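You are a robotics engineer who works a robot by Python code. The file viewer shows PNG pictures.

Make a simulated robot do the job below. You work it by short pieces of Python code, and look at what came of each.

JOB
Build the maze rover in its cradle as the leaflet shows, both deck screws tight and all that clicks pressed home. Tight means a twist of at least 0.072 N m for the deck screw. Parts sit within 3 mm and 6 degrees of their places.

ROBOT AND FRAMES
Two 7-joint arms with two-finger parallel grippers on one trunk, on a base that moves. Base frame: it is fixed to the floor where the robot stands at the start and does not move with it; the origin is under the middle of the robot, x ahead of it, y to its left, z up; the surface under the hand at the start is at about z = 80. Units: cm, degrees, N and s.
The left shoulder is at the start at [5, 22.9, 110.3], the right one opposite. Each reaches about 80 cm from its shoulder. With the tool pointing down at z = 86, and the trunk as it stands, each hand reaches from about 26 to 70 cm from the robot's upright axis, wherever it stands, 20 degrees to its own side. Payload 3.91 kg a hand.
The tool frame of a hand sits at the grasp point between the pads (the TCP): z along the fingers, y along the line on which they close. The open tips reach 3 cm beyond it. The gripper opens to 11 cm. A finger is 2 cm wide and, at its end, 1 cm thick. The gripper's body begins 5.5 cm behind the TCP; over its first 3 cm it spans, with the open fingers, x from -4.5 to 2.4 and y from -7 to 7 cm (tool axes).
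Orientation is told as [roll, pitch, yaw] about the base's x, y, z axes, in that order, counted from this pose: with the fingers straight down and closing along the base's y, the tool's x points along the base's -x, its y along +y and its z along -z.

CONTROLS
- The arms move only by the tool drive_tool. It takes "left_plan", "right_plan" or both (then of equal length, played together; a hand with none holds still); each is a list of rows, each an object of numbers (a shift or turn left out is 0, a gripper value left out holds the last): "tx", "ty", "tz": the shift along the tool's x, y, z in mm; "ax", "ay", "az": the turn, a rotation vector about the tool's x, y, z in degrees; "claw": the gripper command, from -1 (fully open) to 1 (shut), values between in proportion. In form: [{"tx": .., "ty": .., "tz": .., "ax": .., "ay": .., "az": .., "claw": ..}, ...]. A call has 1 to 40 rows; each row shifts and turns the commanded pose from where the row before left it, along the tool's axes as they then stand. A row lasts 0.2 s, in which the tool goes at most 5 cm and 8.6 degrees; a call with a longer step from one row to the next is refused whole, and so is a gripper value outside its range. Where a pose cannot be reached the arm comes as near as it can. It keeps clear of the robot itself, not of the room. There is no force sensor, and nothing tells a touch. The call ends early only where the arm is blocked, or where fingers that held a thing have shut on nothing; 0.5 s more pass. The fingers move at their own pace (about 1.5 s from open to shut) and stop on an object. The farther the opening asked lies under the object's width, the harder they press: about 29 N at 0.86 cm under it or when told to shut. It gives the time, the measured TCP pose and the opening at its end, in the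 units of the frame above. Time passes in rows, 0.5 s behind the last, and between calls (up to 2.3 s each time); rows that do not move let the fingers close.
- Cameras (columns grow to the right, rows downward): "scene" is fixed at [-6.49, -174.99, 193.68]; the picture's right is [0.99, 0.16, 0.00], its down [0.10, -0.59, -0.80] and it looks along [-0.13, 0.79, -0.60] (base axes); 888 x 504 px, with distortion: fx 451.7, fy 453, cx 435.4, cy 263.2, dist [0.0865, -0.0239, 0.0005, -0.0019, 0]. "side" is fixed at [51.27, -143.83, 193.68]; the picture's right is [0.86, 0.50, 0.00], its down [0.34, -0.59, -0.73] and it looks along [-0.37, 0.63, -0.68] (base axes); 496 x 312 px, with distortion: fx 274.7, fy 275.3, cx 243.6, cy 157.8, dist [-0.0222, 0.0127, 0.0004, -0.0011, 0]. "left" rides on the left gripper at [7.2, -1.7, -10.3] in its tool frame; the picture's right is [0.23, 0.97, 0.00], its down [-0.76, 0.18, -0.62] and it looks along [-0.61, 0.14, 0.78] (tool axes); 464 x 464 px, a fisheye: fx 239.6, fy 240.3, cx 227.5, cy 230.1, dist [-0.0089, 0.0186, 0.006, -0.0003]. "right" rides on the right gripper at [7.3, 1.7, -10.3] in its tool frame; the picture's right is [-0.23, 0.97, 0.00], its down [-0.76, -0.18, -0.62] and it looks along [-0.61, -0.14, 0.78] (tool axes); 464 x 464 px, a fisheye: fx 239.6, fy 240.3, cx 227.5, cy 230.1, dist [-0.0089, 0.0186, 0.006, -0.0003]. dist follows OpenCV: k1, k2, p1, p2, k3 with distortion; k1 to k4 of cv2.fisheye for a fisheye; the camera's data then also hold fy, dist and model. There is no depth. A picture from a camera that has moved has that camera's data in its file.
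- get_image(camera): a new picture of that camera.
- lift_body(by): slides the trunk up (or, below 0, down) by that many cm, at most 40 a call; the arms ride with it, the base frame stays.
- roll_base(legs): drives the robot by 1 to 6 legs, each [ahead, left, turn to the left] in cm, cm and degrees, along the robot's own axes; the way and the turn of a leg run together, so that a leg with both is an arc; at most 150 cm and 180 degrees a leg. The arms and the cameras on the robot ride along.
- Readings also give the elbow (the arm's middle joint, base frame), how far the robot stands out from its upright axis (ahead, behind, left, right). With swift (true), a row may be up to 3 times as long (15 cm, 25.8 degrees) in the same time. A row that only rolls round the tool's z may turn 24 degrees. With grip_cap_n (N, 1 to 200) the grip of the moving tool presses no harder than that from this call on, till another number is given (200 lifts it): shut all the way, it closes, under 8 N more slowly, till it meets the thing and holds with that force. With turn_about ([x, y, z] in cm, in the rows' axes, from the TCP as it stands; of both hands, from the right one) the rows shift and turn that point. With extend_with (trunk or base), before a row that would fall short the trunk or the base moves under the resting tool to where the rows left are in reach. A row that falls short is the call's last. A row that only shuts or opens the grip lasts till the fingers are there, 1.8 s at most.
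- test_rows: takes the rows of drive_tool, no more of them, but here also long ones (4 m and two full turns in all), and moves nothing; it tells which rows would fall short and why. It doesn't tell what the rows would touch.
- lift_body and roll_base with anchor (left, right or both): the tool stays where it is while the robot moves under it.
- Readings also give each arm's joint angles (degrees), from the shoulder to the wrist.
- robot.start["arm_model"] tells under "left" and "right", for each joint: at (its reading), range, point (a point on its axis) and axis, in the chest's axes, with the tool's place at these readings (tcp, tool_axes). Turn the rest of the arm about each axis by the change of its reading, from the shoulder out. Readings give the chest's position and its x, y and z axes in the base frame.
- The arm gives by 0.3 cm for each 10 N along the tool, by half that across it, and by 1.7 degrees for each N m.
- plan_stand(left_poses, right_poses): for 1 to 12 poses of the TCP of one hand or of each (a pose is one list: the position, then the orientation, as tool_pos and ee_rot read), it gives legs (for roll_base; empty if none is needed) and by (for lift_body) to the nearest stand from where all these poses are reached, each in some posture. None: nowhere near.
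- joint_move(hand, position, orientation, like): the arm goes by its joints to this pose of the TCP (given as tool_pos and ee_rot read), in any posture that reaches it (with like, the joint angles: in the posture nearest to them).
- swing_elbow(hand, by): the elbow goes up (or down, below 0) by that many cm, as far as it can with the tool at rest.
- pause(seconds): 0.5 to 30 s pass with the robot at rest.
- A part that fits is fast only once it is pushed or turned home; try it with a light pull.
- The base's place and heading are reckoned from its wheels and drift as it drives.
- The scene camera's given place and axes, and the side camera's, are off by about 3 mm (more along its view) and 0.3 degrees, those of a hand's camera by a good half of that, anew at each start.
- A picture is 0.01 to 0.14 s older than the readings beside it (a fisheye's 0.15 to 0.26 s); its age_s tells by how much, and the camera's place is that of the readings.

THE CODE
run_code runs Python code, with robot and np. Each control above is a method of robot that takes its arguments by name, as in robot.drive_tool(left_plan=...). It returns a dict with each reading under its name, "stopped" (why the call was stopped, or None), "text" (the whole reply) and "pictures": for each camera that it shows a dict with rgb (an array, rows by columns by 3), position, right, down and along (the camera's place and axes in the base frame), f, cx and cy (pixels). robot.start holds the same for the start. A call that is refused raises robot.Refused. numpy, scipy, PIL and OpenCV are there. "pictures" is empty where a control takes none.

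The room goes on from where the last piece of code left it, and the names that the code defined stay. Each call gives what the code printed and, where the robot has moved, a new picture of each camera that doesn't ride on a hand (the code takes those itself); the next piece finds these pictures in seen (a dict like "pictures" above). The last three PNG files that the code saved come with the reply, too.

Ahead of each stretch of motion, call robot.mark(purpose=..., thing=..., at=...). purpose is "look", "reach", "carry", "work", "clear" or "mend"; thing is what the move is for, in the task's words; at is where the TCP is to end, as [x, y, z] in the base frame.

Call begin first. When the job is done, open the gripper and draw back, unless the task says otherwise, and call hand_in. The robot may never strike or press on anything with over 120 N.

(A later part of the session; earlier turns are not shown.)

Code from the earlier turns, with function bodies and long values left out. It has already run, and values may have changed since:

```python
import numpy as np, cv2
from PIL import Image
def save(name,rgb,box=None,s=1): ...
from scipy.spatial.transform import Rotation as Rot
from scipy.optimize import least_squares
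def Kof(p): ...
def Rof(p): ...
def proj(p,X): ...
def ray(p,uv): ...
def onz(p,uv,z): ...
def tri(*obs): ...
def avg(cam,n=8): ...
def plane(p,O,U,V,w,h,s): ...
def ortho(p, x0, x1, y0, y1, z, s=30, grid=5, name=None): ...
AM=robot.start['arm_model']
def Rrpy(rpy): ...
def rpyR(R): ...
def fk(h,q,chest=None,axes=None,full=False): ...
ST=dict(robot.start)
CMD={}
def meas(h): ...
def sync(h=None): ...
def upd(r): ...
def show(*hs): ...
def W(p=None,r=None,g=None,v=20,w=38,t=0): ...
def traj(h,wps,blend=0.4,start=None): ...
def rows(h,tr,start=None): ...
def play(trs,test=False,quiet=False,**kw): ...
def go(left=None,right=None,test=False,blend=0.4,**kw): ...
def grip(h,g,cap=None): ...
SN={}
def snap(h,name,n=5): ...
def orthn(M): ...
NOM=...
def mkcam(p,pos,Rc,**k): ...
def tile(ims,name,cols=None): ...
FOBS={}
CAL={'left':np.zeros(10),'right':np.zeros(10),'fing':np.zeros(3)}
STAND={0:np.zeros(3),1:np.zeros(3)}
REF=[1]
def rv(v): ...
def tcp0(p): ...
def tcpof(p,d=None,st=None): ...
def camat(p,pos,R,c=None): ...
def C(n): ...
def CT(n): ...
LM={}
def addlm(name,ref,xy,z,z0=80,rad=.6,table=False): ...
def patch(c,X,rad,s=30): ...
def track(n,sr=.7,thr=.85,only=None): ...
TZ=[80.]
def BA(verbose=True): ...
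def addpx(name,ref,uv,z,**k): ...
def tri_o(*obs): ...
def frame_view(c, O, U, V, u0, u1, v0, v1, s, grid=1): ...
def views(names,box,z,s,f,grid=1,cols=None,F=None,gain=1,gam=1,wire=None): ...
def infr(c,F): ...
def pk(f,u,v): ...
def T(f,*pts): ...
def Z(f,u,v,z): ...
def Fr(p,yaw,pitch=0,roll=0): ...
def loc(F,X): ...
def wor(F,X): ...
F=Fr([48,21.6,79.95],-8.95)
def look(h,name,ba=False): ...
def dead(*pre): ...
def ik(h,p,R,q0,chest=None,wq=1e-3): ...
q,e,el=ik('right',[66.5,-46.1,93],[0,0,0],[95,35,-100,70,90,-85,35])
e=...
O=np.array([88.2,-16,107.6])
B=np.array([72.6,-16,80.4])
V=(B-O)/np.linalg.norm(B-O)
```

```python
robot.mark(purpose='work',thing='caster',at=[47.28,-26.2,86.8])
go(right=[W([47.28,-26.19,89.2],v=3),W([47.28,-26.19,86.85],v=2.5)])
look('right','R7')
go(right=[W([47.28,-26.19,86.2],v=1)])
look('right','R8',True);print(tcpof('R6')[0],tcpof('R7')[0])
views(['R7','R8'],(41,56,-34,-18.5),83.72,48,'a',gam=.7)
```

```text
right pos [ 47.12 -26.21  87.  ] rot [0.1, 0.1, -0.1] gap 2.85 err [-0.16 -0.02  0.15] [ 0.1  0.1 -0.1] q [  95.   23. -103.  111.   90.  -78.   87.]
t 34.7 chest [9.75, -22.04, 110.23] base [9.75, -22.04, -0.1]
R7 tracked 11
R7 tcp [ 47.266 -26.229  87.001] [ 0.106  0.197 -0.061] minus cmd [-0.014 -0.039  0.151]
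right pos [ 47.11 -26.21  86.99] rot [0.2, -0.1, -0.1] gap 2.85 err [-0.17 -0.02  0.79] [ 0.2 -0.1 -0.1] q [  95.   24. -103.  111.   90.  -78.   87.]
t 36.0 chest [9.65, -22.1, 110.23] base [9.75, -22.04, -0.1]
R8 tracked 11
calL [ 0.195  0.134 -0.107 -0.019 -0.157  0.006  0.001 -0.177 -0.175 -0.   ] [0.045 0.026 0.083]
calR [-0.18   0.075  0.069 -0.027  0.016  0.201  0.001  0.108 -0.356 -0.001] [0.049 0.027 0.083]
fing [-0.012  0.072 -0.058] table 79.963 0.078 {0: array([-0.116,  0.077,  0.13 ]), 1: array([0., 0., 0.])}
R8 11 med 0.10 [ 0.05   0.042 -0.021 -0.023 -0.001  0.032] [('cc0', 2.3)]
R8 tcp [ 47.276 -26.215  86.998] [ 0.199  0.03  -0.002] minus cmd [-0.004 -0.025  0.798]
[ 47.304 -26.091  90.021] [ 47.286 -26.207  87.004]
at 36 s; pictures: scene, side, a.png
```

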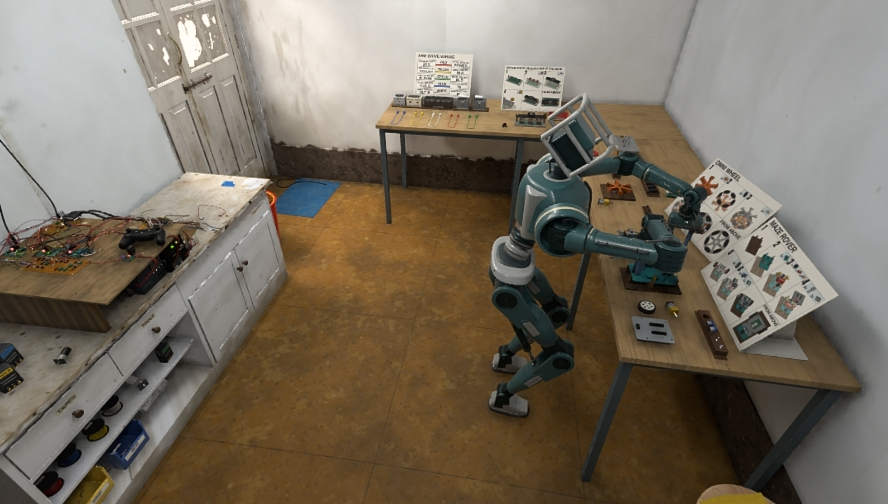

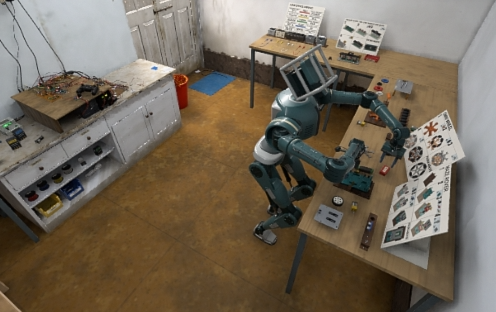

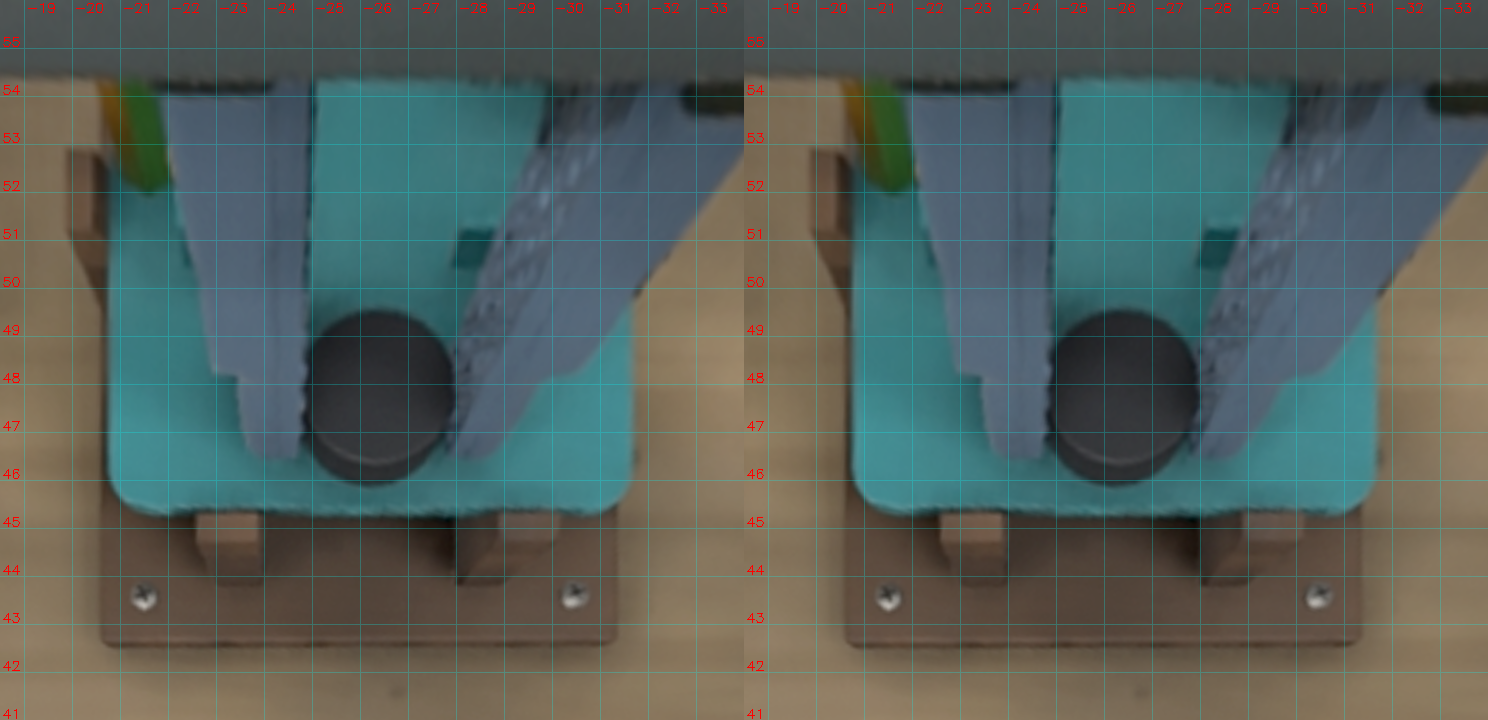

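```python
robot.mark(purpose='work',thing='caster',at=[47.28,-26.2,87.3])
go(right=[W([47.28,-26.19,87.32],v=2)])
look('right','R9',True)
def flow(a,b,X,rad=10):
    ca=C(a);u,v=proj(ca,X);A=cv2.cvtColor(SN[a]['rgb'],cv2.COLOR_RGB2GRAY);B=cv2.cvtColor(SN[b]['rgb'],cv2.COLOR_RGB2GRAY)
    p1,st,er=cv2.calcOpticalFlowPyrLK(A,B,np.float32([[[u,v]]]),None,winSize=(2*rad+1,2*rad+1),maxLevel=1)
    return 'moved px',p1.ravel()-[u,v],'if still',proj(C(b),X)-[u,v]
for X in ([45.55,-21,83.8],[45.55,-31.4,83.8],[44.3,-20.75,80.8],[44.3,-31.5,80.8],[50.7,-28.2,84]): print(X,*flow('R8','R9',X,6))
def diff(a,b,f,box=(100,100,364,280),s=3):
    A=SN[a]['rgb'][box[1]:box[3],box[0]:box[2]];B=SN[b]['rgb'][box[1]:box[3],box[0]:box[2]]
    D=np.clip(128+3*(B.astype(int)-A),0,255).astype(np.uint8)
    tile([cv2.resize(i[::-1,::-1],None,fx=s,fy=s,interpolation=cv2.INTER_CUBIC) for i in (B,D)],f+'.png')
diff('R8','R9','a')
```

```text
right pos [ 47.34 -26.18  87.25] rot [0.1, 0.4, -0.1] gap 2.85 err [ 0.06  0.01 -0.07] [ 0.1  0.4 -0.1] q [  95.   24. -103.  111.   91.  -78.   87.]
t 37.4 chest [9.87, -22.0, 110.2] base [9.75, -22.04, -0.1]
R9 tracked 11
calL [ 0.197  0.132 -0.107 -0.018 -0.164  0.009  0.001 -0.148 -0.22  -0.   ] [0.045 0.026 0.083]
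calR [-0.182  0.072  0.077 -0.021  0.007  0.202  0.001  0.099 -0.327 -0.   ] [0.048 0.026 0.083]
fing [-0.013  0.072 -0.057] table 79.978 0.078 {0: array([-0.108,  0.071,  0.133]), 1: array([0., 0., 0.])}
R9 11 med 0.08 [-0.052  0.013 -0.102  0.008 -0.012  0.023] []
R9 tcp [ 47.292 -26.209  87.167] [ 0.09   0.381 -0.051] minus cmd [ 0.012 -0.019 -0.153]
[45.55, -21, 83.8] moved px [-0.311 -0.547] if still [-0.736 -0.662]
[45.55, -31.4, 83.8] moved px [ 0.427 -0.392] if still [ 0.797 -0.95 ]
[44.3, -20.75, 80.8] moved px [-0.408  0.023] if still [-0.499 -0.092]
[44.3, -31.5, 80.8] moved px [ 0.976 -0.375] if still [ 0.856 -0.382]
[50.7, -28.2, 84] moved px [ 0.081 -0.007] if still [ 0.149 -1.027]
at 37 s; pictures: scene, side, a.png
```

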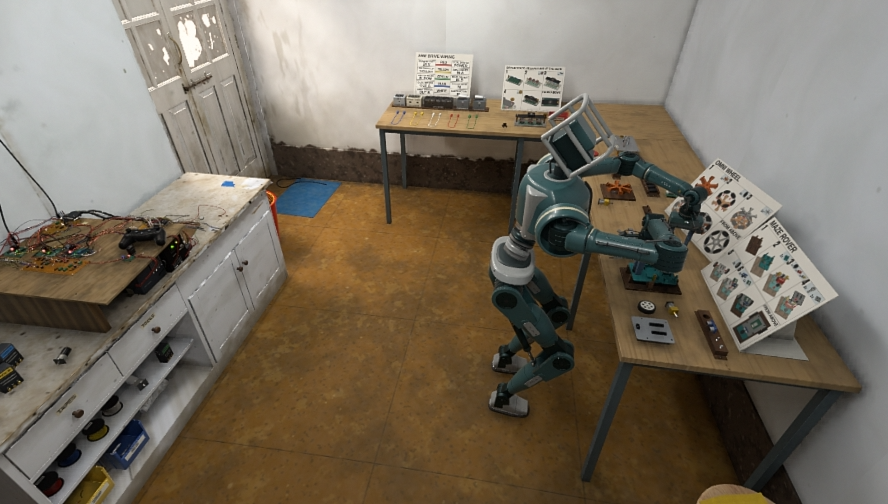

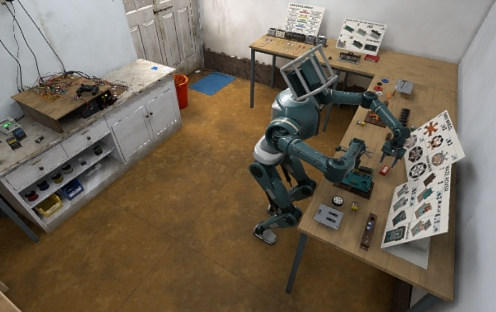

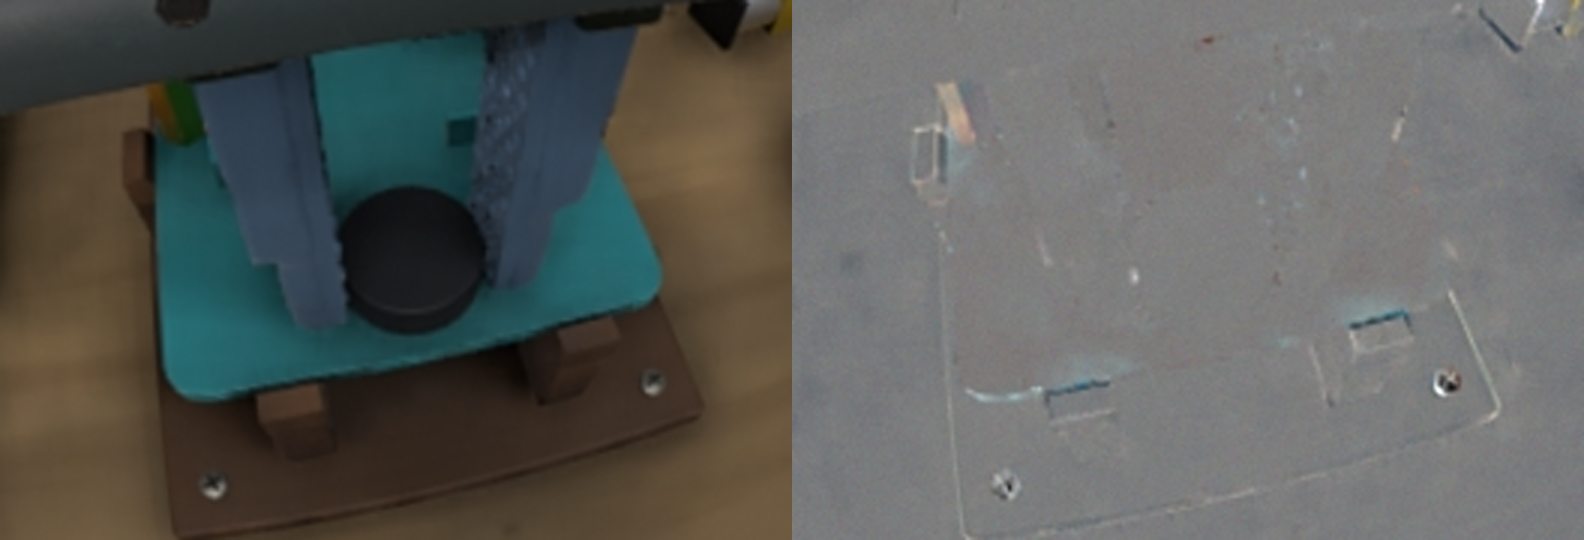

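```python
robot.mark(purpose='clear',thing='caster',at=[47.28,-26.2,91])
go(right=[W([47.28,-26.19,86.98],v=2)],quiet=True)
grip('right',4.2)
views(['L7','L1'],(61,70,-12.5,-2.5),82.7,70,'a');b=Z('a',358,306,82.35);print(b)
robot.mark(purpose='reach',thing='battery',at=[b[0],b[1],83.75])
go(left=[W([b[0]+.05,b[1],87.5],[0,0,77.4],v=3),W([b[0]+.05,b[1],83.75],v=3)],right=[W([47.28,-26.19,91],v=10),W([57.1,-43.0,91],[0,0,90]),W([57.1,-43.1,87.5],[0,0,98.5],v=8)])
look('right','R10')
grip('left',0)
look('left','L8')
views(['R10','R3','R1'],(53.5,60.5,-47.5,-39),82.4,60,'a')
views(['L8'],(61,70,-12.5,-2.5),82.35,70,'b')
```

```text
right pos [ 47.25 -26.29  86.92] rot [0.1, 0.0, -0.2] gap 4.27 err [-0.03 -0.1  -0.06] [ 0.1 -0.  -0.2] q [  94.   24. -103.  111.   90.  -78.   88.]
t 38.9 chest [9.86, -22.0, 110.2] base [9.75, -22.04, -0.1]
[65.638 -7.456 82.35 ]
left pos [65.77 -7.39 83.62] rot [-0.1, 0.3, 77.4] gap 5.26 err [ 0.082  0.066 -0.13 ] [-0.315 -0.032  0.   ] q [ 85.  25. -96.  70. -92.  81. -57.]
right pos [ 57.12 -43.26  87.53] rot [0.0, 0.0, 98.5] gap 4.27 err [ 0.02 -0.16  0.03] [ 0.  0. -0.] q [  92.   46. -100.   99.   90.  -81.  -45.]
t 43.1 chest [9.86, -22.0, 110.25] base [9.75, -22.04, -0.1]
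R10 tracked 7
R10 tcp [ 57.216 -43.212  87.48 ] [-0.003  0.001 98.483] minus cmd [ 0.116 -0.112 -0.02 ]
left pos [65.78 -7.38 83.62] rot [-0.1, 0.3, 77.4] gap 3.32 err [ 0.092  0.076 -0.13 ] [-0.315 -0.032  0.   ] q [ 85.  25. -96.  70. -92.  81. -57.]
t 43.9 chest [9.86, -22.0, 110.25] base [9.75, -22.04, -0.1]
L8 tracked 5
L8 tcp [65.778 -7.496 83.689] [-0.033  0.25  77.293] minus cmd [ 0.09  -0.039 -0.061]
at 44 s; pictures: scene, side, a.png, b.png
```

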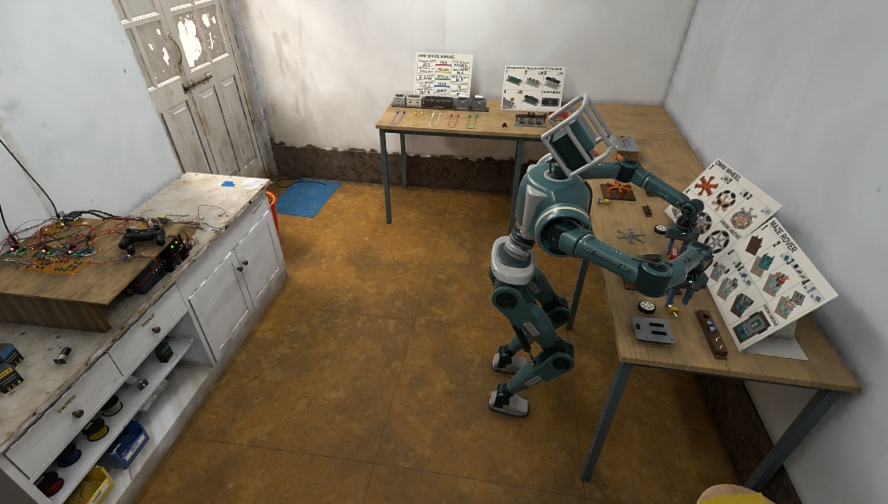

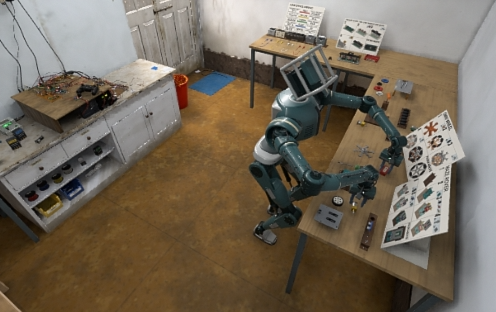

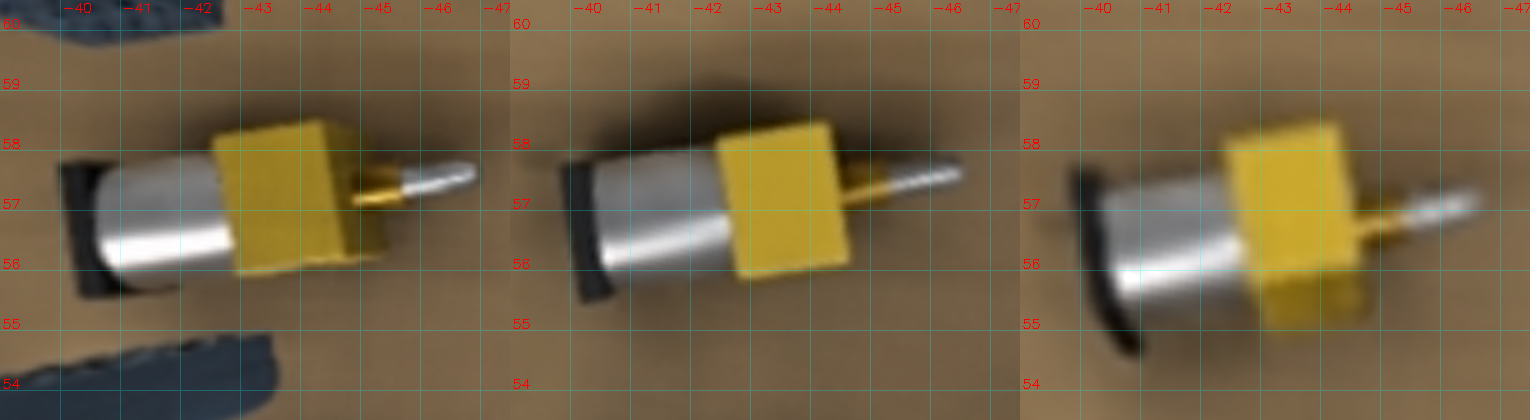

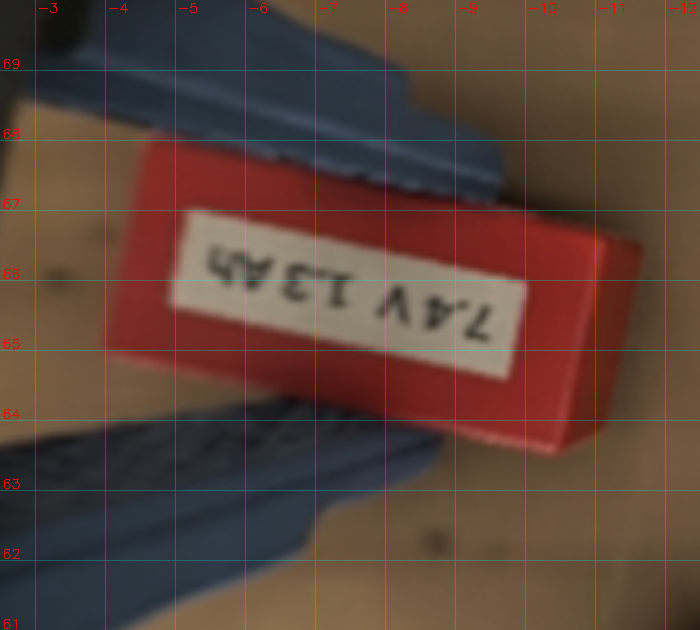

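```python
robot.mark(purpose='reach',thing='motor',at=[57.1,-43.15,84.55])
go(right=[W([57.08,-43.13,84.57],[0,0,98.7],v=4)])
grip('right',0)
look('right','R11')
robot.mark(purpose='carry',thing='motor',at=[57.55,-29.85,88.4])
go(right=[W([57.08,-43.13,88.5],v=8),W([57.3,-39,92],[0,0,96],v=12),W([57.55,-29.85,92],[0,0,90],v=12),W([57.55,-29.85,90.3],v=5)])
look('right','R12',True)
views(['R11'],(53.5,60.5,-47.5,-39),82.4,60,'a')
views(['R12'],(44,63,-35,-19),83.85,60,'b',gam=.7)
```

```text
right pos [ 57.05 -43.2   84.46] rot [0.1, 0.0, 98.8] gap 4.27 err [-0.03 -0.07 -0.11] [-0.015  0.099  0.1  ] q [  90.   45. -103.   99.   88.  -78.  -45.]
t 45.4 chest [9.86, -22.0, 110.21] base [9.75, -22.04, -0.1]
right pos [ 57.05 -43.2   84.45] rot [0.1, 0.0, 98.8] gap 2.29 err [-0.03 -0.07 -0.12] [-0.015  0.099  0.1  ] q [  90.   45. -103.   99.   88.  -78.  -45.]
t 46.2 chest [9.86, -22.0, 110.21] base [9.75, -22.04, -0.1]
R11 tracked 6
R11 tcp [ 57.047 -43.21   84.475] [ 0.033 -0.011 98.866] minus cmd [-0.033 -0.08  -0.095]
right pos [ 57.62 -29.91  90.13] rot [-0.2, 0.0, 90.1] gap 2.29 err [ 0.07 -0.06 -0.17] [ 0.  -0.2  0.1] q [ 95.  25. -99.  92.  94. -83. -24.]
t 49.1 chest [9.74, -22.1, 110.34] base [9.75, -22.04, -0.1]
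R12 tracked 6
calL [ 0.201  0.129 -0.114 -0.009 -0.157  0.008  0.001 -0.244 -0.226 -0.   ] [0.038 0.025 0.081]
calR [-0.168  0.071  0.037 -0.071 -0.019  0.172  0.002  0.083 -0.452 -0.001] [0.036 0.023 0.078]
fing [-0.012  0.076 -0.064] table 79.977 0.074 {0: array([-0.11 ,  0.064,  0.143]), 1: array([0., 0., 0.])}
R12 6 med 1.04 [-0.069 -0.027  0.093 -0.028  0.048  0.011] [('t3', 2.2), ('cs2', 1.3), ('leafd', 2.3)]
R12 tcp [ 57.546 -29.924  90.206] [-0.158  0.021 90.14 ] minus cmd [-0.004 -0.074 -0.094]
at 49 s; pictures: scene, side, a.png, b.png
```

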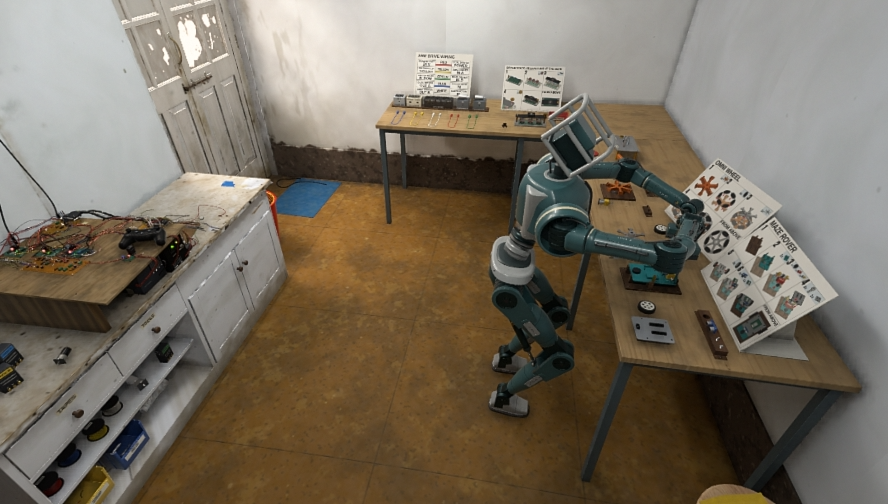

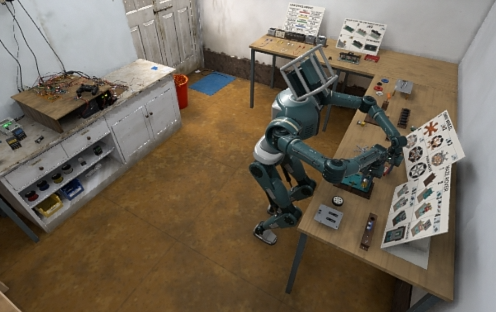

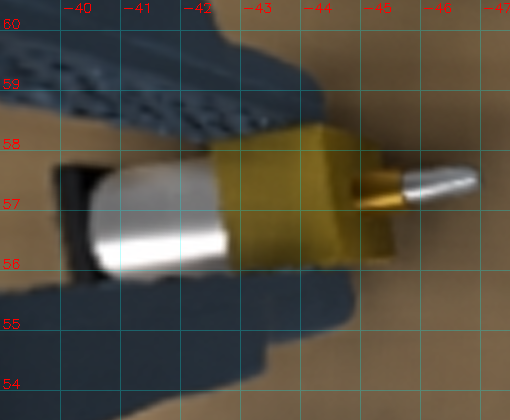

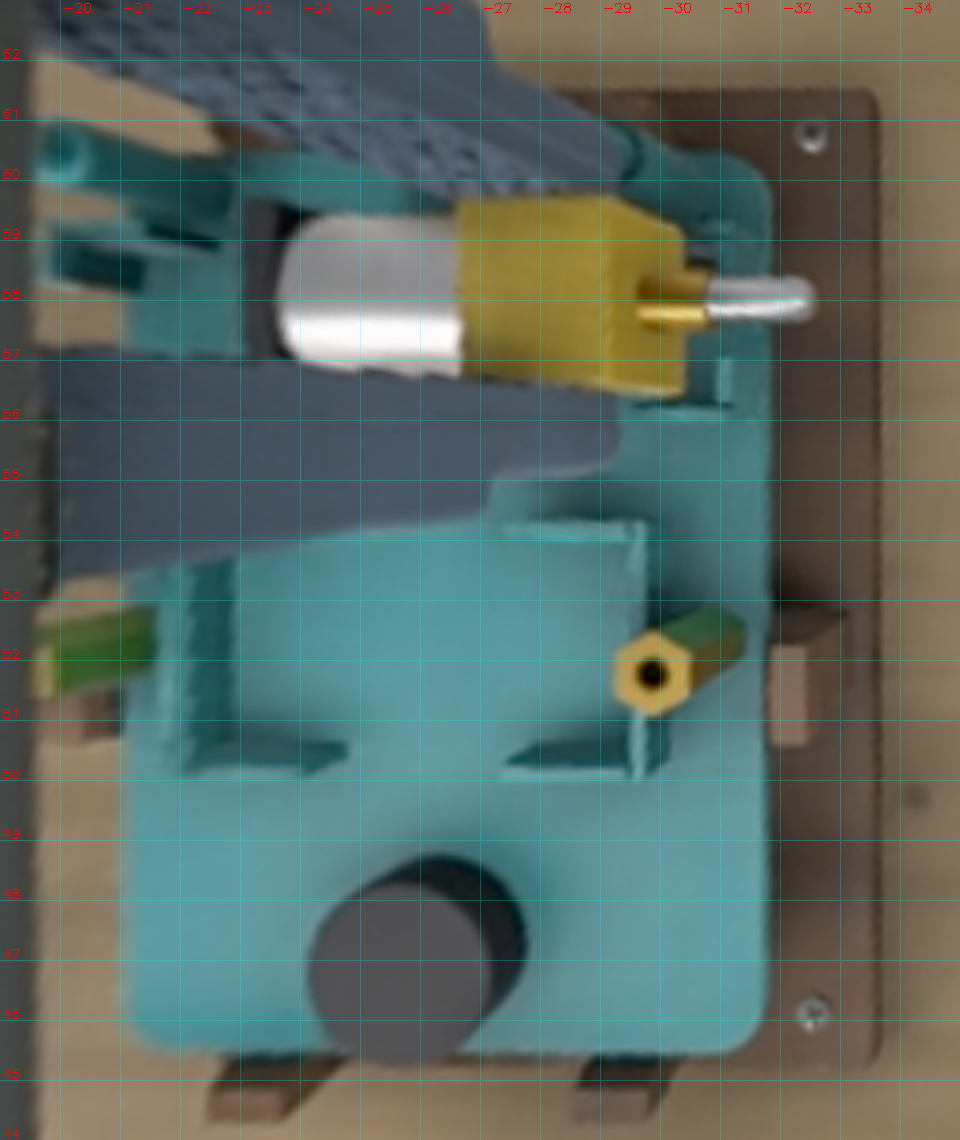

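```python
def tablemask(im):
    f=im.astype(np.float32)+1;r,g,b=f[...,0],f[...,1],f[...,2]
    return (g/r>.68)&(g/r<.9)&(b/r>.36)&(b/r<.68)&(r>55)
def autolm(n):
    c=C(n);o=c['position'];s=15;x0,x1,y0,y1=max(37,o[0]-14),min(95,o[0]+22),max(-65,o[1]-24),o[1]+24
    im=ortho(c,x0,x1,y0,y1,TZ[0],s,0);m=cv2.erode(tablemask(im).astype(np.uint8),np.ones((25,25)),borderValue=0)
    g=np.log(im.astype(np.float32).mean(2)+5);g=cv2.GaussianBlur(g,(0,0),2.2)
    xx=cv2.Sobel(g,-1,2,0,ksize=3)/4;yy=cv2.Sobel(g,-1,0,2,ksize=3)/4;xy=cv2.Sobel(g,-1,1,1,ksize=3)/4
    lam=((xx+yy)/2-np.sqrt(((xx-yy)/2)**2+xy**2))*m
    pk_=(lam==cv2.dilate(lam,np.ones((11,11))))&(lam>.0022);k=0
    for v,u in zip(*np.nonzero(pk_)):
        X=np.array([x1-(v+.5)/s,y1-(u+.5)/s,TZ[0]])
        if np.linalg.norm(X-o)<30 and all(np.linalg.norm(l['X']-X)>.7 for l in LM.values()):
            addlm('a%s_%d'%(n,k),n,X[:2],TZ[0],TZ[0],rad=.5,table=True);k+=1
    return k
_track=track
def track(n,sr=.5,thr=.8,only=None):
    _track(n,sr,thr,only);c=C(n);k=0
    for name,l in LM.items():
        if n in l['obs'] and n!=l['ref'] and l['table']:
            X=l['X'];im=plane(c,[X[0]+.6,X[1]+.6,X[2]],[0,-1,0],[-1,0,0],1.2,1.2,10)
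            if tablemask(im).mean()<.97: l['obs'].pop(n)
        k+=n in l['obs']
    return k
for k in ['leafc','leafd','cc0','cc1']: LM.pop(k,None)
import inspect
for n in ['R8','R9','R7']: SN[n]['contact']=True
def tcp0(p):
    if 'tcp1' not in p:
        t,Rc=NOM[p['h']];R2=orthn(Rof(p).T@Rc);R=orthn(R2+p['R']);pos=.5*(p['tcp']+p['position']-R@t)
        p['rd']=pos.copy()
        if not p.get('contact') and np.linalg.norm(pos-p['cmd'][0])<.3: pos=.4*pos+.6*(p['cmd'][0]+OFF[p['h']])
        p['tcp1']=(pos,R)
    return p['tcp1']
OFF={'left':np.array([0,-.05,0]),'right':np.array([0,-.04,0])}
for n in SN:
    old=SN[n]['tcp0'][0]+SN[n].get('d',np.zeros(6))[:3];d=SN[n].get('d',np.zeros(6)).copy();d[:3]=old-tcp0(SN[n])[0];SN[n]['d']=d
print({n:autolm(n) for n in ['L4','L8','R11','R7','R5','L3','L7','R10','R12','L6','R6','R4','L2']})
for it in range(2):
    print({n:track(n,.4,.8) for n in SN})
    BA([] if it==0 else True)
for n in SN: print(n,'BA-cmd',tcpof(n)[0]-SN[n]['cmd'][0],'read-cmd',SN[n]['rd']-SN[n]['cmd'][0],Rot.from_matrix(tcpof(n)[1]@SN[n]['cmd'][1].T).as_rotvec(degrees=True))
```

```text
{'L4': 0, 'L8': 3, 'R11': 5, 'R7': 0, 'R5': 4, 'L3': 0, 'L7': 0, 'R10': 1, 'R12': 1, 'L6': 0, 'R6': 4, 'R4': 6, 'L2': 0}
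{'L1': 26, 'R1': 24, 'L2': 16, 'R2': 2, 'L0': 24, 'R0': 26, 'L3': 13, 'L4': 9, 'R3': 11, 'L5': 3, 'L6': 4, 'L7': 11, 'R4': 13, 'R5': 7, 'R6': 17, 'R7': 11, 'R8': 11, 'R9': 12, 'R10': 11, 'L8': 8, 'R11': 11, 'R12': 5}
calL [ 0.2    0.124 -0.078  0.011 -0.197 -0.038 -0.    -0.102 -0.353 -0.   ] [0.038 0.025 0.073]
calR [-0.179  0.064  0.054 -0.129 -0.008  0.119  0.001  0.069 -0.633 -0.001] [0.035 0.022 0.069]
fing [-0.012  0.075 -0.055] table 80.013 0.066 {0: array([-0.103,  0.068,  0.172]), 1: array([0., 0., 0.])}
{'L1': 26, 'R1': 24, 'L2': 16, 'R2': 3, 'L0': 24, 'R0': 25, 'L3': 13, 'L4': 9, 'R3': 11, 'L5': 4, 'L6': 4, 'L7': 11, 'R4': 13, 'R5': 9, 'R6': 17, 'R7': 11, 'R8': 11, 'R9': 12, 'R10': 11, 'L8': 8, 'R11': 11, 'R12': 6}
calL [ 0.199  0.124 -0.068  0.01  -0.194 -0.041 -0.    -0.108 -0.342 -0.   ] [0.037 0.025 0.073]
calR [-0.179  0.062  0.061 -0.136 -0.021  0.112  0.001  0.1   -0.618 -0.001] [0.034 0.022 0.069]
fing [-0.012  0.075 -0.044] table 79.997 0.066 {0: array([-0.106,  0.066,  0.166]), 1: array([0., 0., 0.])}
L0 24 med 0.28 [-0.007  0.014  0.028  0.004  0.008  0.   ] [('t0', 1.0), ('aR6_1', 1.4)]
L1 26 med 0.20 [ 0.007  0.026 -0.016  0.076  0.021  0.099] []
L2 16 med 0.12 [-0.055 -0.112 -0.018 -0.093  0.041  0.043] []
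L3 13 med 0.14 [ 0.041  0.018  0.15  -0.077 -0.    -0.001] []
L4 9 med 0.16 [-0.033  0.001 -0.062  0.046 -0.01  -0.048] []
L5 4 med 0.08 [-0.007  0.01  -0.018  0.023  0.011 -0.047] []
L6 4 med 0.08 [-0.01   0.045  0.013  0.032  0.006  0.046] []
L7 11 med 0.12 [-0.008  0.042  0.004  0.035 -0.001 -0.038] []
L8 8 med 0.21 [ 0.053 -0.03  -0.054  0.016 -0.01  -0.017] []
R0 24 med 0.10 [ 0.007 -0.014  0.024 -0.04  -0.006 -0.005] []
R1 24 med 0.14 [ 0.012 -0.062 -0.01  -0.01  -0.04  -0.028] [('aR11_3', 2.2), ('aR6_1', 2.9)]
R10 11 med 0.13 [-0.016  0.003  0.128  0.009  0.114 -0.103] [('cs2', 2.8), ('aR10_0', 2.6)]
R11 9 med 0.14 [ 0.012 -0.021 -0.076 -0.019 -0.043  0.009] [('aR11_2', 3.1)]
R12 6 med 0.15 [-0.026 -0.018  0.085 -0.036  0.052 -0.006] [('aR6_3', 2.9)]
R2 3 med 0.23 [-0.012  0.009 -0.006  0.027  0.017 -0.023] [('aR10_0', 1.7)]
R3 11 med 0.29 [-0.032 -0.023 -0.007 -0.01   0.027  0.061] [('aR11_3', 1.5), ('aR4_1', 1.6), ('aR4_2', 1.1)]
R4 13 med 0.26 [-0.073  0.002  0.018 -0.025  0.038  0.015] [('aR11_3', 1.3), ('aR4_5', 1.9)]
R5 8 med 0.25 [ 0.038 -0.035 -0.076  0.046 -0.038 -0.006] [('aR11_3', 1.5)]
R6 16 med 0.11 [0.034 0.056 0.    0.013 0.008 0.007] []
R7 11 med 0.09 [ 0.042  0.025  0.014 -0.017  0.007  0.03 ] []
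R8 11 med 0.12 [ 0.072  0.044 -0.01  -0.048 -0.     0.034] []
R9 12 med 0.06 [-0.039  0.019 -0.11  -0.019 -0.01   0.029] []
L1 BA-cmd [ 0.009 -0.027 -0.03 ] read-cmd [ 0.005 -0.056 -0.034] [ 0.037 -0.009  0.073]
R1 BA-cmd [ 0.008 -0.091  0.008] read-cmd [-0.009 -0.014  0.044] [ 0.018 -0.027  0.011]
L2 BA-cmd [-0.087 -0.22  -0.008] read-cmd [-0.08  -0.196  0.024] [-0.059  0.051  0.07 ]
R2 BA-cmd [-0.067 -0.009  0.038] read-cmd [-0.137  0.014  0.109] [ 0.017 -0.073 -0.136]
L0 BA-cmd [-0.153  0.122  0.033] read-cmd [ 0.    -0.001  0.014] [0.011 0.022 0.065]
R0 BA-cmd [-0.042  0.095  0.009] read-cmd [ 0.018 -0.052 -0.038] [-0.041 -0.032  0.212]
L3 BA-cmd [ 0.029 -0.058  0.11 ] read-cmd [-0.029 -0.115 -0.101] [ 0.032  0.174 -0.017]
L4 BA-cmd [-0.058 -0.048 -0.091] read-cmd [-0.062 -0.048 -0.074] [ 0.126  0.21  -0.01 ]
R3 BA-cmd [-0.067 -0.104 -0.006] read-cmd [-0.09  -0.143  0.002] [-0.077  0.006 -0.053]
L5 BA-cmd [-0.038 -0.061 -0.017] read-cmd [-0.079 -0.104  0.001] [ 0.047 -0.002  0.257]
L6 BA-cmd [0.024 0.007 0.015] read-cmd [ 0.084 -0.02   0.006] [ 0.05   0.234 -0.023]
L7 BA-cmd [-0.047 -0.    -0.007] read-cmd [-0.098 -0.032 -0.029] [-0.264  0.131  0.092]
R4 BA-cmd [-0.054 -0.064  0.012] read-cmd [ 0.048 -0.104 -0.014] [ 0.079  0.149 -0.112]
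R5 BA-cmd [ 0.042 -0.047 -0.09 ] read-cmd [ 0.011  0.03  -0.034] [ 0.145  0.164 -0.073]
R6 BA-cmd [0.051 0.008 0.021] read-cmd [ 0.043 -0.06   0.053] [ 0.071  0.185 -0.07 ]
R7 BA-cmd [ 0.028 -0.015  0.165] read-cmd [-0.014 -0.039  0.151] [ 0.089  0.204 -0.031]
R8 BA-cmd [ 0.019 -0.023  0.81 ] read-cmd [-0.053 -0.067  0.82 ] [ 0.175  0.031 -0.   ]
R9 BA-cmd [ 0.024 -0.013 -0.162] read-cmd [ 0.064 -0.032 -0.051] [ 0.063  0.383 -0.045]
R10 BA-cmd [ 0.03  -0.066  0.12 ] read-cmd [ 0.116 -0.112 -0.02 ] [ 0.009  0.111 -0.12 ]
L8 BA-cmd [ 0.089 -0.076 -0.078] read-cmd [ 0.09  -0.039 -0.061] [-0.235  0.012 -0.124]
R11 BA-cmd [-0.001 -0.077 -0.114] read-cmd [-0.033 -0.08  -0.095] [-0.013 -0.009  0.175]
R12 BA-cmd [ 0.    -0.061  0.01 ] read-cmd [ 0.065 -0.047 -0.186] [-0.028 -0.154  0.123]
at 49 s; pictures: none, as the robot has not moved
```

```python
for k in ['aR11_3','aR6_1','aR10_0','aR11_2','aR6_3','aR4_1','aR4_2','aR4_5']: LM.pop(k)
look('right','R12b');print(SN['R12']['age_s'],SN['R12b']['age_s'],SN['R12']['position'],SN['R12b']['position'])
diff('R12','R12b','a')
for X in ([44.3,-31.5,80.8],[61.6,-31.5,80.8],[52.4,-30.8,86.3]): print(X,*flow('R12','R12b',X,6))
```

```text
R12b tracked 5
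R12b tcp [ 57.576 -29.893  90.225] [-0.206 -0.007 90.128] minus cmd [ 0.026 -0.043 -0.075]
0.245 0.245 [ 55.92 -37.22 100.37] [ 55.92 -37.22 100.37]
[44.3, -31.5, 80.8] moved px [-0.021  0.052] if still [ 0.852 -0.003]
[61.6, -31.5, 80.8] moved px [0.014 0.021] if still [ 0.105 -0.042]
[52.4, -30.8, 86.3] moved px [-0.025  0.021] if still [0.777 0.162]
at 49 s; pictures: a.png
```

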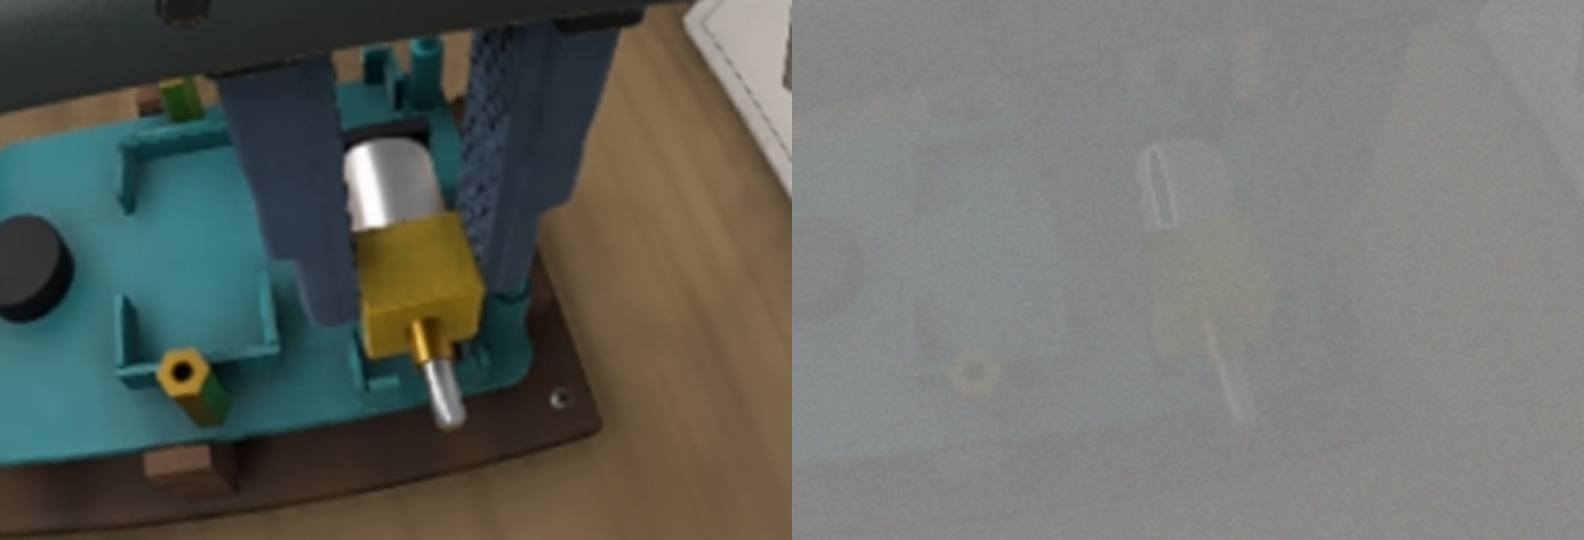

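```python
for l in LM.values(): l['obs'].pop('R12b',None)
upd(robot.pause(seconds=.5));show('right')
look('right','R12b');print(SN['R12']['position'],SN['R12b']['position'])
diff('R12','R12b','a')
for X in ([44.3,-31.5,80.8],[61.6,-31.5,80.8],[52.4,-30.8,86.3]): print(X,*flow('R12','R12b',X,6))
```

```text
right pos [ 57.62 -29.9   90.15] rot [-0.2, 0.0, 90.1] gap 2.29 err [ 0.07 -0.05 -0.15] [ 0.  -0.2  0.1] q [ 95.  25. -99.  92.  94. -83. -24.]
t 49.6 chest [9.73, -22.1, 110.34] base [9.75, -22.04, -0.1]
R12b tracked 5
R12b tcp [ 57.576 -29.891  90.235] [-0.216 -0.007 90.14 ] minus cmd [ 0.026 -0.041 -0.065]
[ 55.92 -37.22 100.37] [ 55.92 -37.22 100.4 ]
[44.3, -31.5, 80.8] moved px [1.976 1.056] if still [ 0.83  -0.019]
[61.6, -31.5, 80.8] moved px [-0.24   1.352] if still [ 0.141 -0.118]
[52.4, -30.8, 86.3] moved px [1.53  2.126] if still [0.752 0.094]
at 50 s; pictures: scene, side, a.png
```

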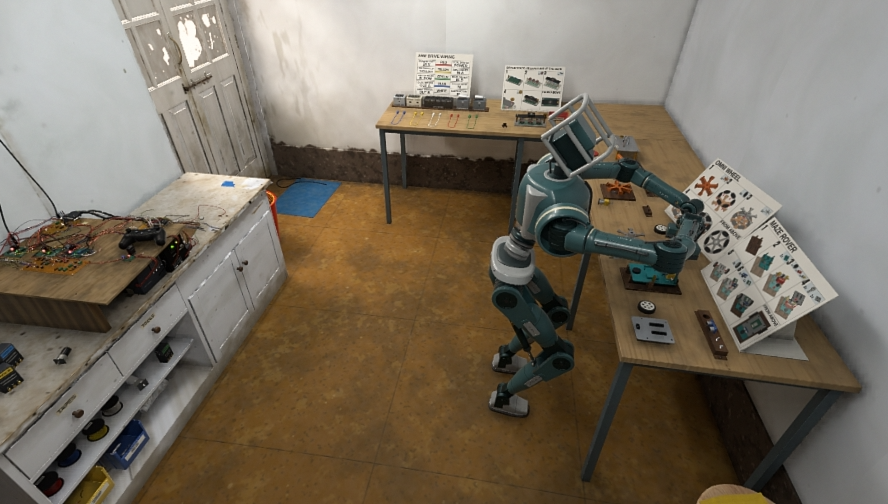

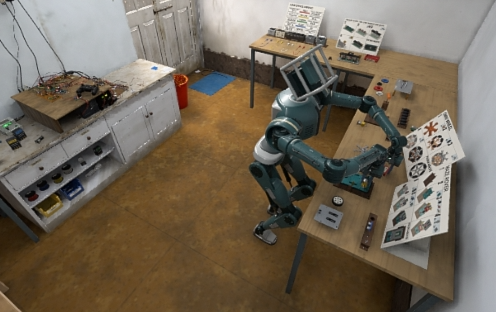

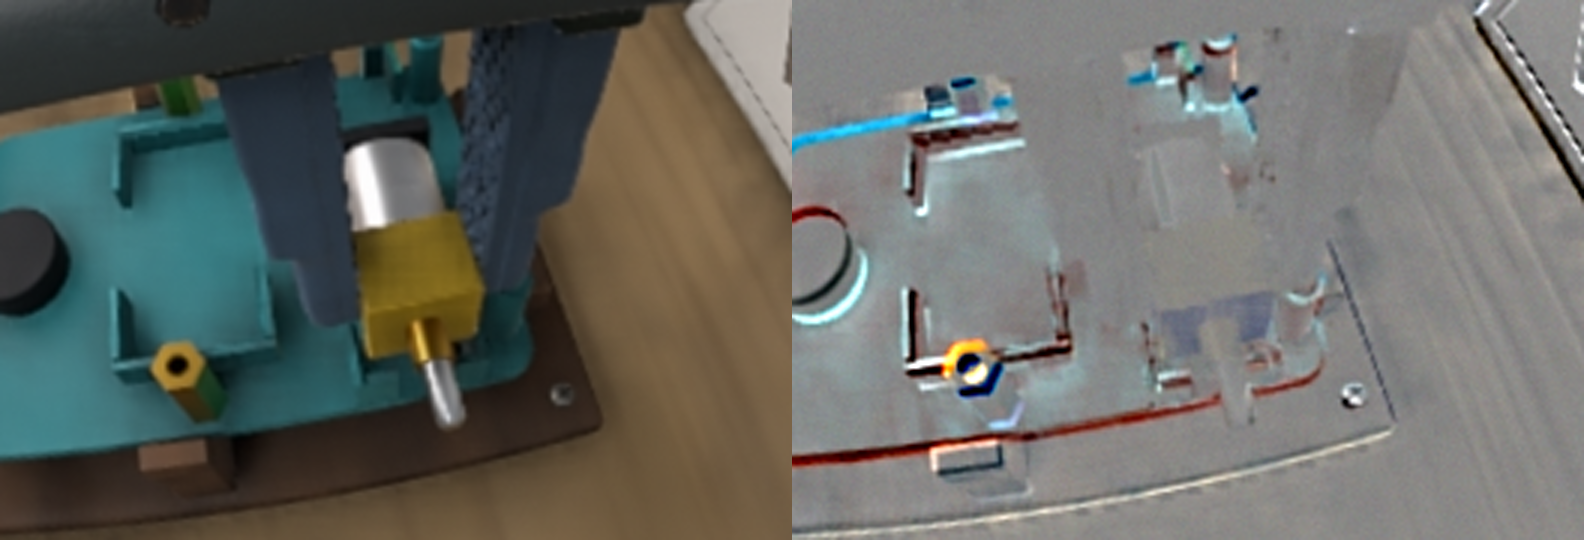

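```python
def BA(verbose=True,its=5):
    lms=[k for k,l in LM.items() if len(l['obs'])>1];ims=sorted({n for k in lms for n in LM[k]['obs']});sts=[s for s in STAND if s!=REF[0]]
    x0=np.r_[CAL['left'],CAL['right'],CAL['fing'],TZ[0],np.concatenate([STAND[s] for s in sts]),np.concatenate([SN[n].get('d',np.zeros(6)) for n in ims]),np.concatenate([LM[k]['X'] for k in lms])]
    oS=24;oI=oS+3*len(sts);oL=oI+6*len(ims)
    ob={n:([i for i,k in enumerate(lms) if n in LM[k]['obs']],np.array([LM[k]['obs'][n] for k in lms if n in LM[k]['obs']]),np.array([LM[k].get('sig',.25) for k in lms if n in LM[k]['obs']])) for n in ims}
    tb=np.array([LM[k]['table'] for k in lms]);z0=np.array([LM[k]['z0'] for k in lms])
    sc=np.array([.18,.18,.25,.18,.18,.18,.002,.6,.6,.002])
    def rim(x,j):
        n=ims[j];p=SN[n];X=x[oL:].reshape(-1,3);s=p['stand']
        st=x[oS+3*sts.index(s):oS+3*sts.index(s)+3] if s in sts else np.zeros(3)
        c=camat(p,*tcpof(p,x[oI+6*j:oI+6*j+6],st),x[:10] if p['h']=='left' else x[10:20])
        return (proj(c,X[ob[n][0]])-ob[n][1])/ob[n][2][:,None]
    def rfin(x):
        o=[]
        for h,n,c in(('left','L2',x[:10]),('right','R1',x[10:20])):
            q=camat(SN[n],np.zeros(3),np.eye(3),c)
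            for sx,sy,g,uv in FOBS[h]: o+=list((proj(q,[sx*(.97+x[20]),sy*(g/2+x[21]),3+x[22]])-uv)/.4)
        return np.array(o)
    x=x0.copy();N=len(x)
    ps=np.r_[sc,sc,.05,.1,.1,.3,np.tile([.7,.7,.7],len(sts)),np.concatenate([SN[n].get('ps',[.04,.04,.04,.07,.07,.07]) for n in ims])];pm=np.zeros(len(ps));pm[23]=80
    for it in range(its):
        H=np.zeros((N,N));g=np.zeros(N);i=np.arange(oL);H[i,i]+=1/ps**2;g[:oL]+=(x[:oL]-pm)/ps**2
        for k in range(len(lms)):
            z=oL+3*k+2
            if tb[k]: w=1/.02**2;e=x[z]-x[23];H[z,z]+=w;H[23,23]+=w;H[z,23]-=w;H[23,z]-=w;g[z]+=w*e;g[23]-=w*e
            else: H[z,z]+=.25;g[z]+=.25*(x[z]-z0[k])
        def num(f,idx,r0):
            J=[]
            for a in idx: y=x.copy();y[a]+=1e-5;J.append((f(y).ravel()-r0.ravel())/1e-5)
            return np.array(J).T
        r=rfin(x);J=num(rfin,range(23),r);H[:23,:23]+=J.T@J;g[:23]+=J.T@r
        for j,n in enumerate(ims):
            p=SN[n];r=rim(x,j);s=p['stand']
            idx=list(range(10) if p['h']=='left' else range(10,20))+(list(range(oS+3*sts.index(s),oS+3*sts.index(s)+3)) if s in sts else [])+list(range(oI+6*j,oI+6*j+6))
            J=num(lambda y:rim(y,j),idx,r);m=len(r);JL=np.zeros((2*m,3*m));li=np.array(ob[n][0])
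            D=num(lambda y:rim(y,j),[oL+3*li+a for a in range(3)],r)
            for a in range(m): JL[2*a:2*a+2,3*a:3*a+3]=D[2*a:2*a+2]
            idx=np.r_[idx,(oL+3*li[:,None]+np.arange(3)).ravel()];J=np.c_[J,JL]
            w=np.repeat(1/(1+(r**2).sum(1)/(100 if it<2 else 6)),2)
            H[np.ix_(idx,idx)]+=J.T@(J*w[:,None]);g[idx]+=J.T@(w*r.ravel())
        x-=np.linalg.solve(H+1e-6*np.eye(N),g)
    CAL['left'],CAL['right'],CAL['fing'],TZ[0]=x[:10],x[10:20],x[20:23],x[23]
    for j,s in enumerate(sts): STAND[s]=x[oS+3*j:oS+3*j+3]
    for j,n in enumerate(ims): SN[n]['d']=x[oI+6*j:oI+6*j+6]
    for j,k in enumerate(lms): LM[k]['X']=x[oL+3*j:oL+3*j+3]
    if verbose is True:
        sd=np.sqrt(np.diag(np.linalg.inv(H+1e-6*np.eye(N))))
        print('calL',CAL['left'],sd[:3]);print('calR',CAL['right'],sd[10:13]);print('fing',CAL['fing'],'table',round(TZ[0],3),round(sd[23],3),STAND)
    for j,n in enumerate(ims):
        if verbose is True or n in verbose:
            e=np.linalg.norm(rim(x,j),axis=1)*ob[n][2]
            print(n,len(e),'med %.2f'%np.median(e),'BA-cmd',tcpof(n)[0]-SN[n]['cmd'][0],SN[n]['d'][3:],[(lms[a],round(float(b),1)) for a,b in zip(ob[n][0],e) if b>1])
for n in ['L3','L5','L6','L7','R6','R7','R8','R9','R10','R12']: SN[n]['ps']=[.06,.06,.4,.08,.08,.08]
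for n in ['L7','R10']: SN[n]['ps'][5]=.8
SN['L2']['ps']=[.2,.7,.3,.1,.1,.3];SN['R2']['ps']=[.5]*3+[1]*3;SN['R4']['ps']=[.1]*6
for n in ['L1','R1']: SN[n]['ps']=[.1,.2,.04,.07,.07,.07]
BA([]);[track(n,.4,.8) for n in SN];BA()
def go(left=None,right=None,test=False,blend=0.4,hold=2,**kw):
    trs={h:traj(h,w,blend) for h,w in (('left',left),('right',right)) if w}
    return play({h:t+[t[-1]]*hold for h,t in trs.items()},test,**kw)
views(['R12b'],(44,63,-35,-19),83.85,60,'b',gam=.7)
views(['L4','L3'],(-9,10,-7,7),0.4,55,'a',F=F)
```

```text
calL [ 0.221  0.114 -0.042  0.082 -0.205 -0.045 -0.    -0.15  -0.25  -0.   ] [0.038 0.025 0.092]
calR [-0.158  0.074  0.076 -0.054  0.004  0.129  0.001  0.058 -0.478  0.   ] [0.034 0.023 0.09 ]
fing [-0.009  0.091 -0.006] table 80.045 0.088 {0: array([-0.096,  0.057,  0.163]), 1: array([0., 0., 0.])}
L0 22 med 0.18 BA-cmd [-0.137  0.097  0.027] [-0.029  0.002  0.007] [('t0', 1.0)]
L1 24 med 0.18 BA-cmd [ 0.012 -0.019 -0.028] [0.036 0.022 0.086] []
L2 16 med 0.09 BA-cmd [-0.105 -0.29   0.071] [-0.013  0.027  0.086] []
L3 13 med 0.13 BA-cmd [ 0.021 -0.095  0.206] [-0.037  0.005  0.024] []
L4 9 med 0.16 BA-cmd [-0.061 -0.076 -0.022] [ 0.027 -0.004 -0.03 ] []
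L5 4 med 0.15 BA-cmd [-0.026 -0.043  0.004] [ 0.011  0.004 -0.06 ] []
L6 3 med 0.04 BA-cmd [0.011 0.017 0.067] [ 0.007 -0.005 -0.002] []
L7 11 med 0.15 BA-cmd [-0.072  0.002  0.025] [ 0.035 -0.004 -0.051] []
L8 8 med 0.19 BA-cmd [ 0.063 -0.065 -0.045] [ 0.014 -0.004 -0.011] []
R0 21 med 0.14 BA-cmd [-0.037  0.1    0.011] [-0.015 -0.028 -0.01 ] []
R1 20 med 0.15 BA-cmd [ 0.006 -0.092  0.039] [ 0.042 -0.021 -0.054] []
R10 10 med 0.12 BA-cmd [ 0.014 -0.043  0.193] [ 0.037  0.086 -0.165] [('cs2', 2.8)]
R11 7 med 0.12 BA-cmd [-0.015 -0.049 -0.058] [-0.006 -0.04  -0.036] []
R12 5 med 0.08 BA-cmd [ 0.01  -0.044  0.186] [ 0.001 -0.    -0.008] []
R12b 5 med 0.08 BA-cmd [ 0.026 -0.079 -0.084] [-0.014 -0.018  0.022] []
R2 2 med 0.05 BA-cmd [-0.02  -0.084  0.012] [ 0.19  -0.041 -0.35 ] []
R3 9 med 0.26 BA-cmd [-0.074 -0.091  0.021] [-0.02   0.036  0.037] [('aR5_1', 3.4)]
R4 9 med 0.17 BA-cmd [-0.072 -0.049  0.063] [-0.006  0.027  0.017] []
R5 6 med 0.25 BA-cmd [ 0.037 -0.051 -0.058] [ 0.025 -0.021  0.011] []
R6 14 med 0.10 BA-cmd [0.056 0.011 0.055] [ 0.024  0.023 -0.007] []
R7 11 med 0.07 BA-cmd [ 0.034 -0.014  0.201] [-0.005  0.019  0.017] []
R8 11 med 0.12 BA-cmd [ 0.026 -0.022  0.844] [-0.039  0.014  0.02 ] []
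R9 12 med 0.07 BA-cmd [ 0.03  -0.013 -0.136] [-0.018  0.     0.016] []
at 50 s; pictures: b.png, a.png
```

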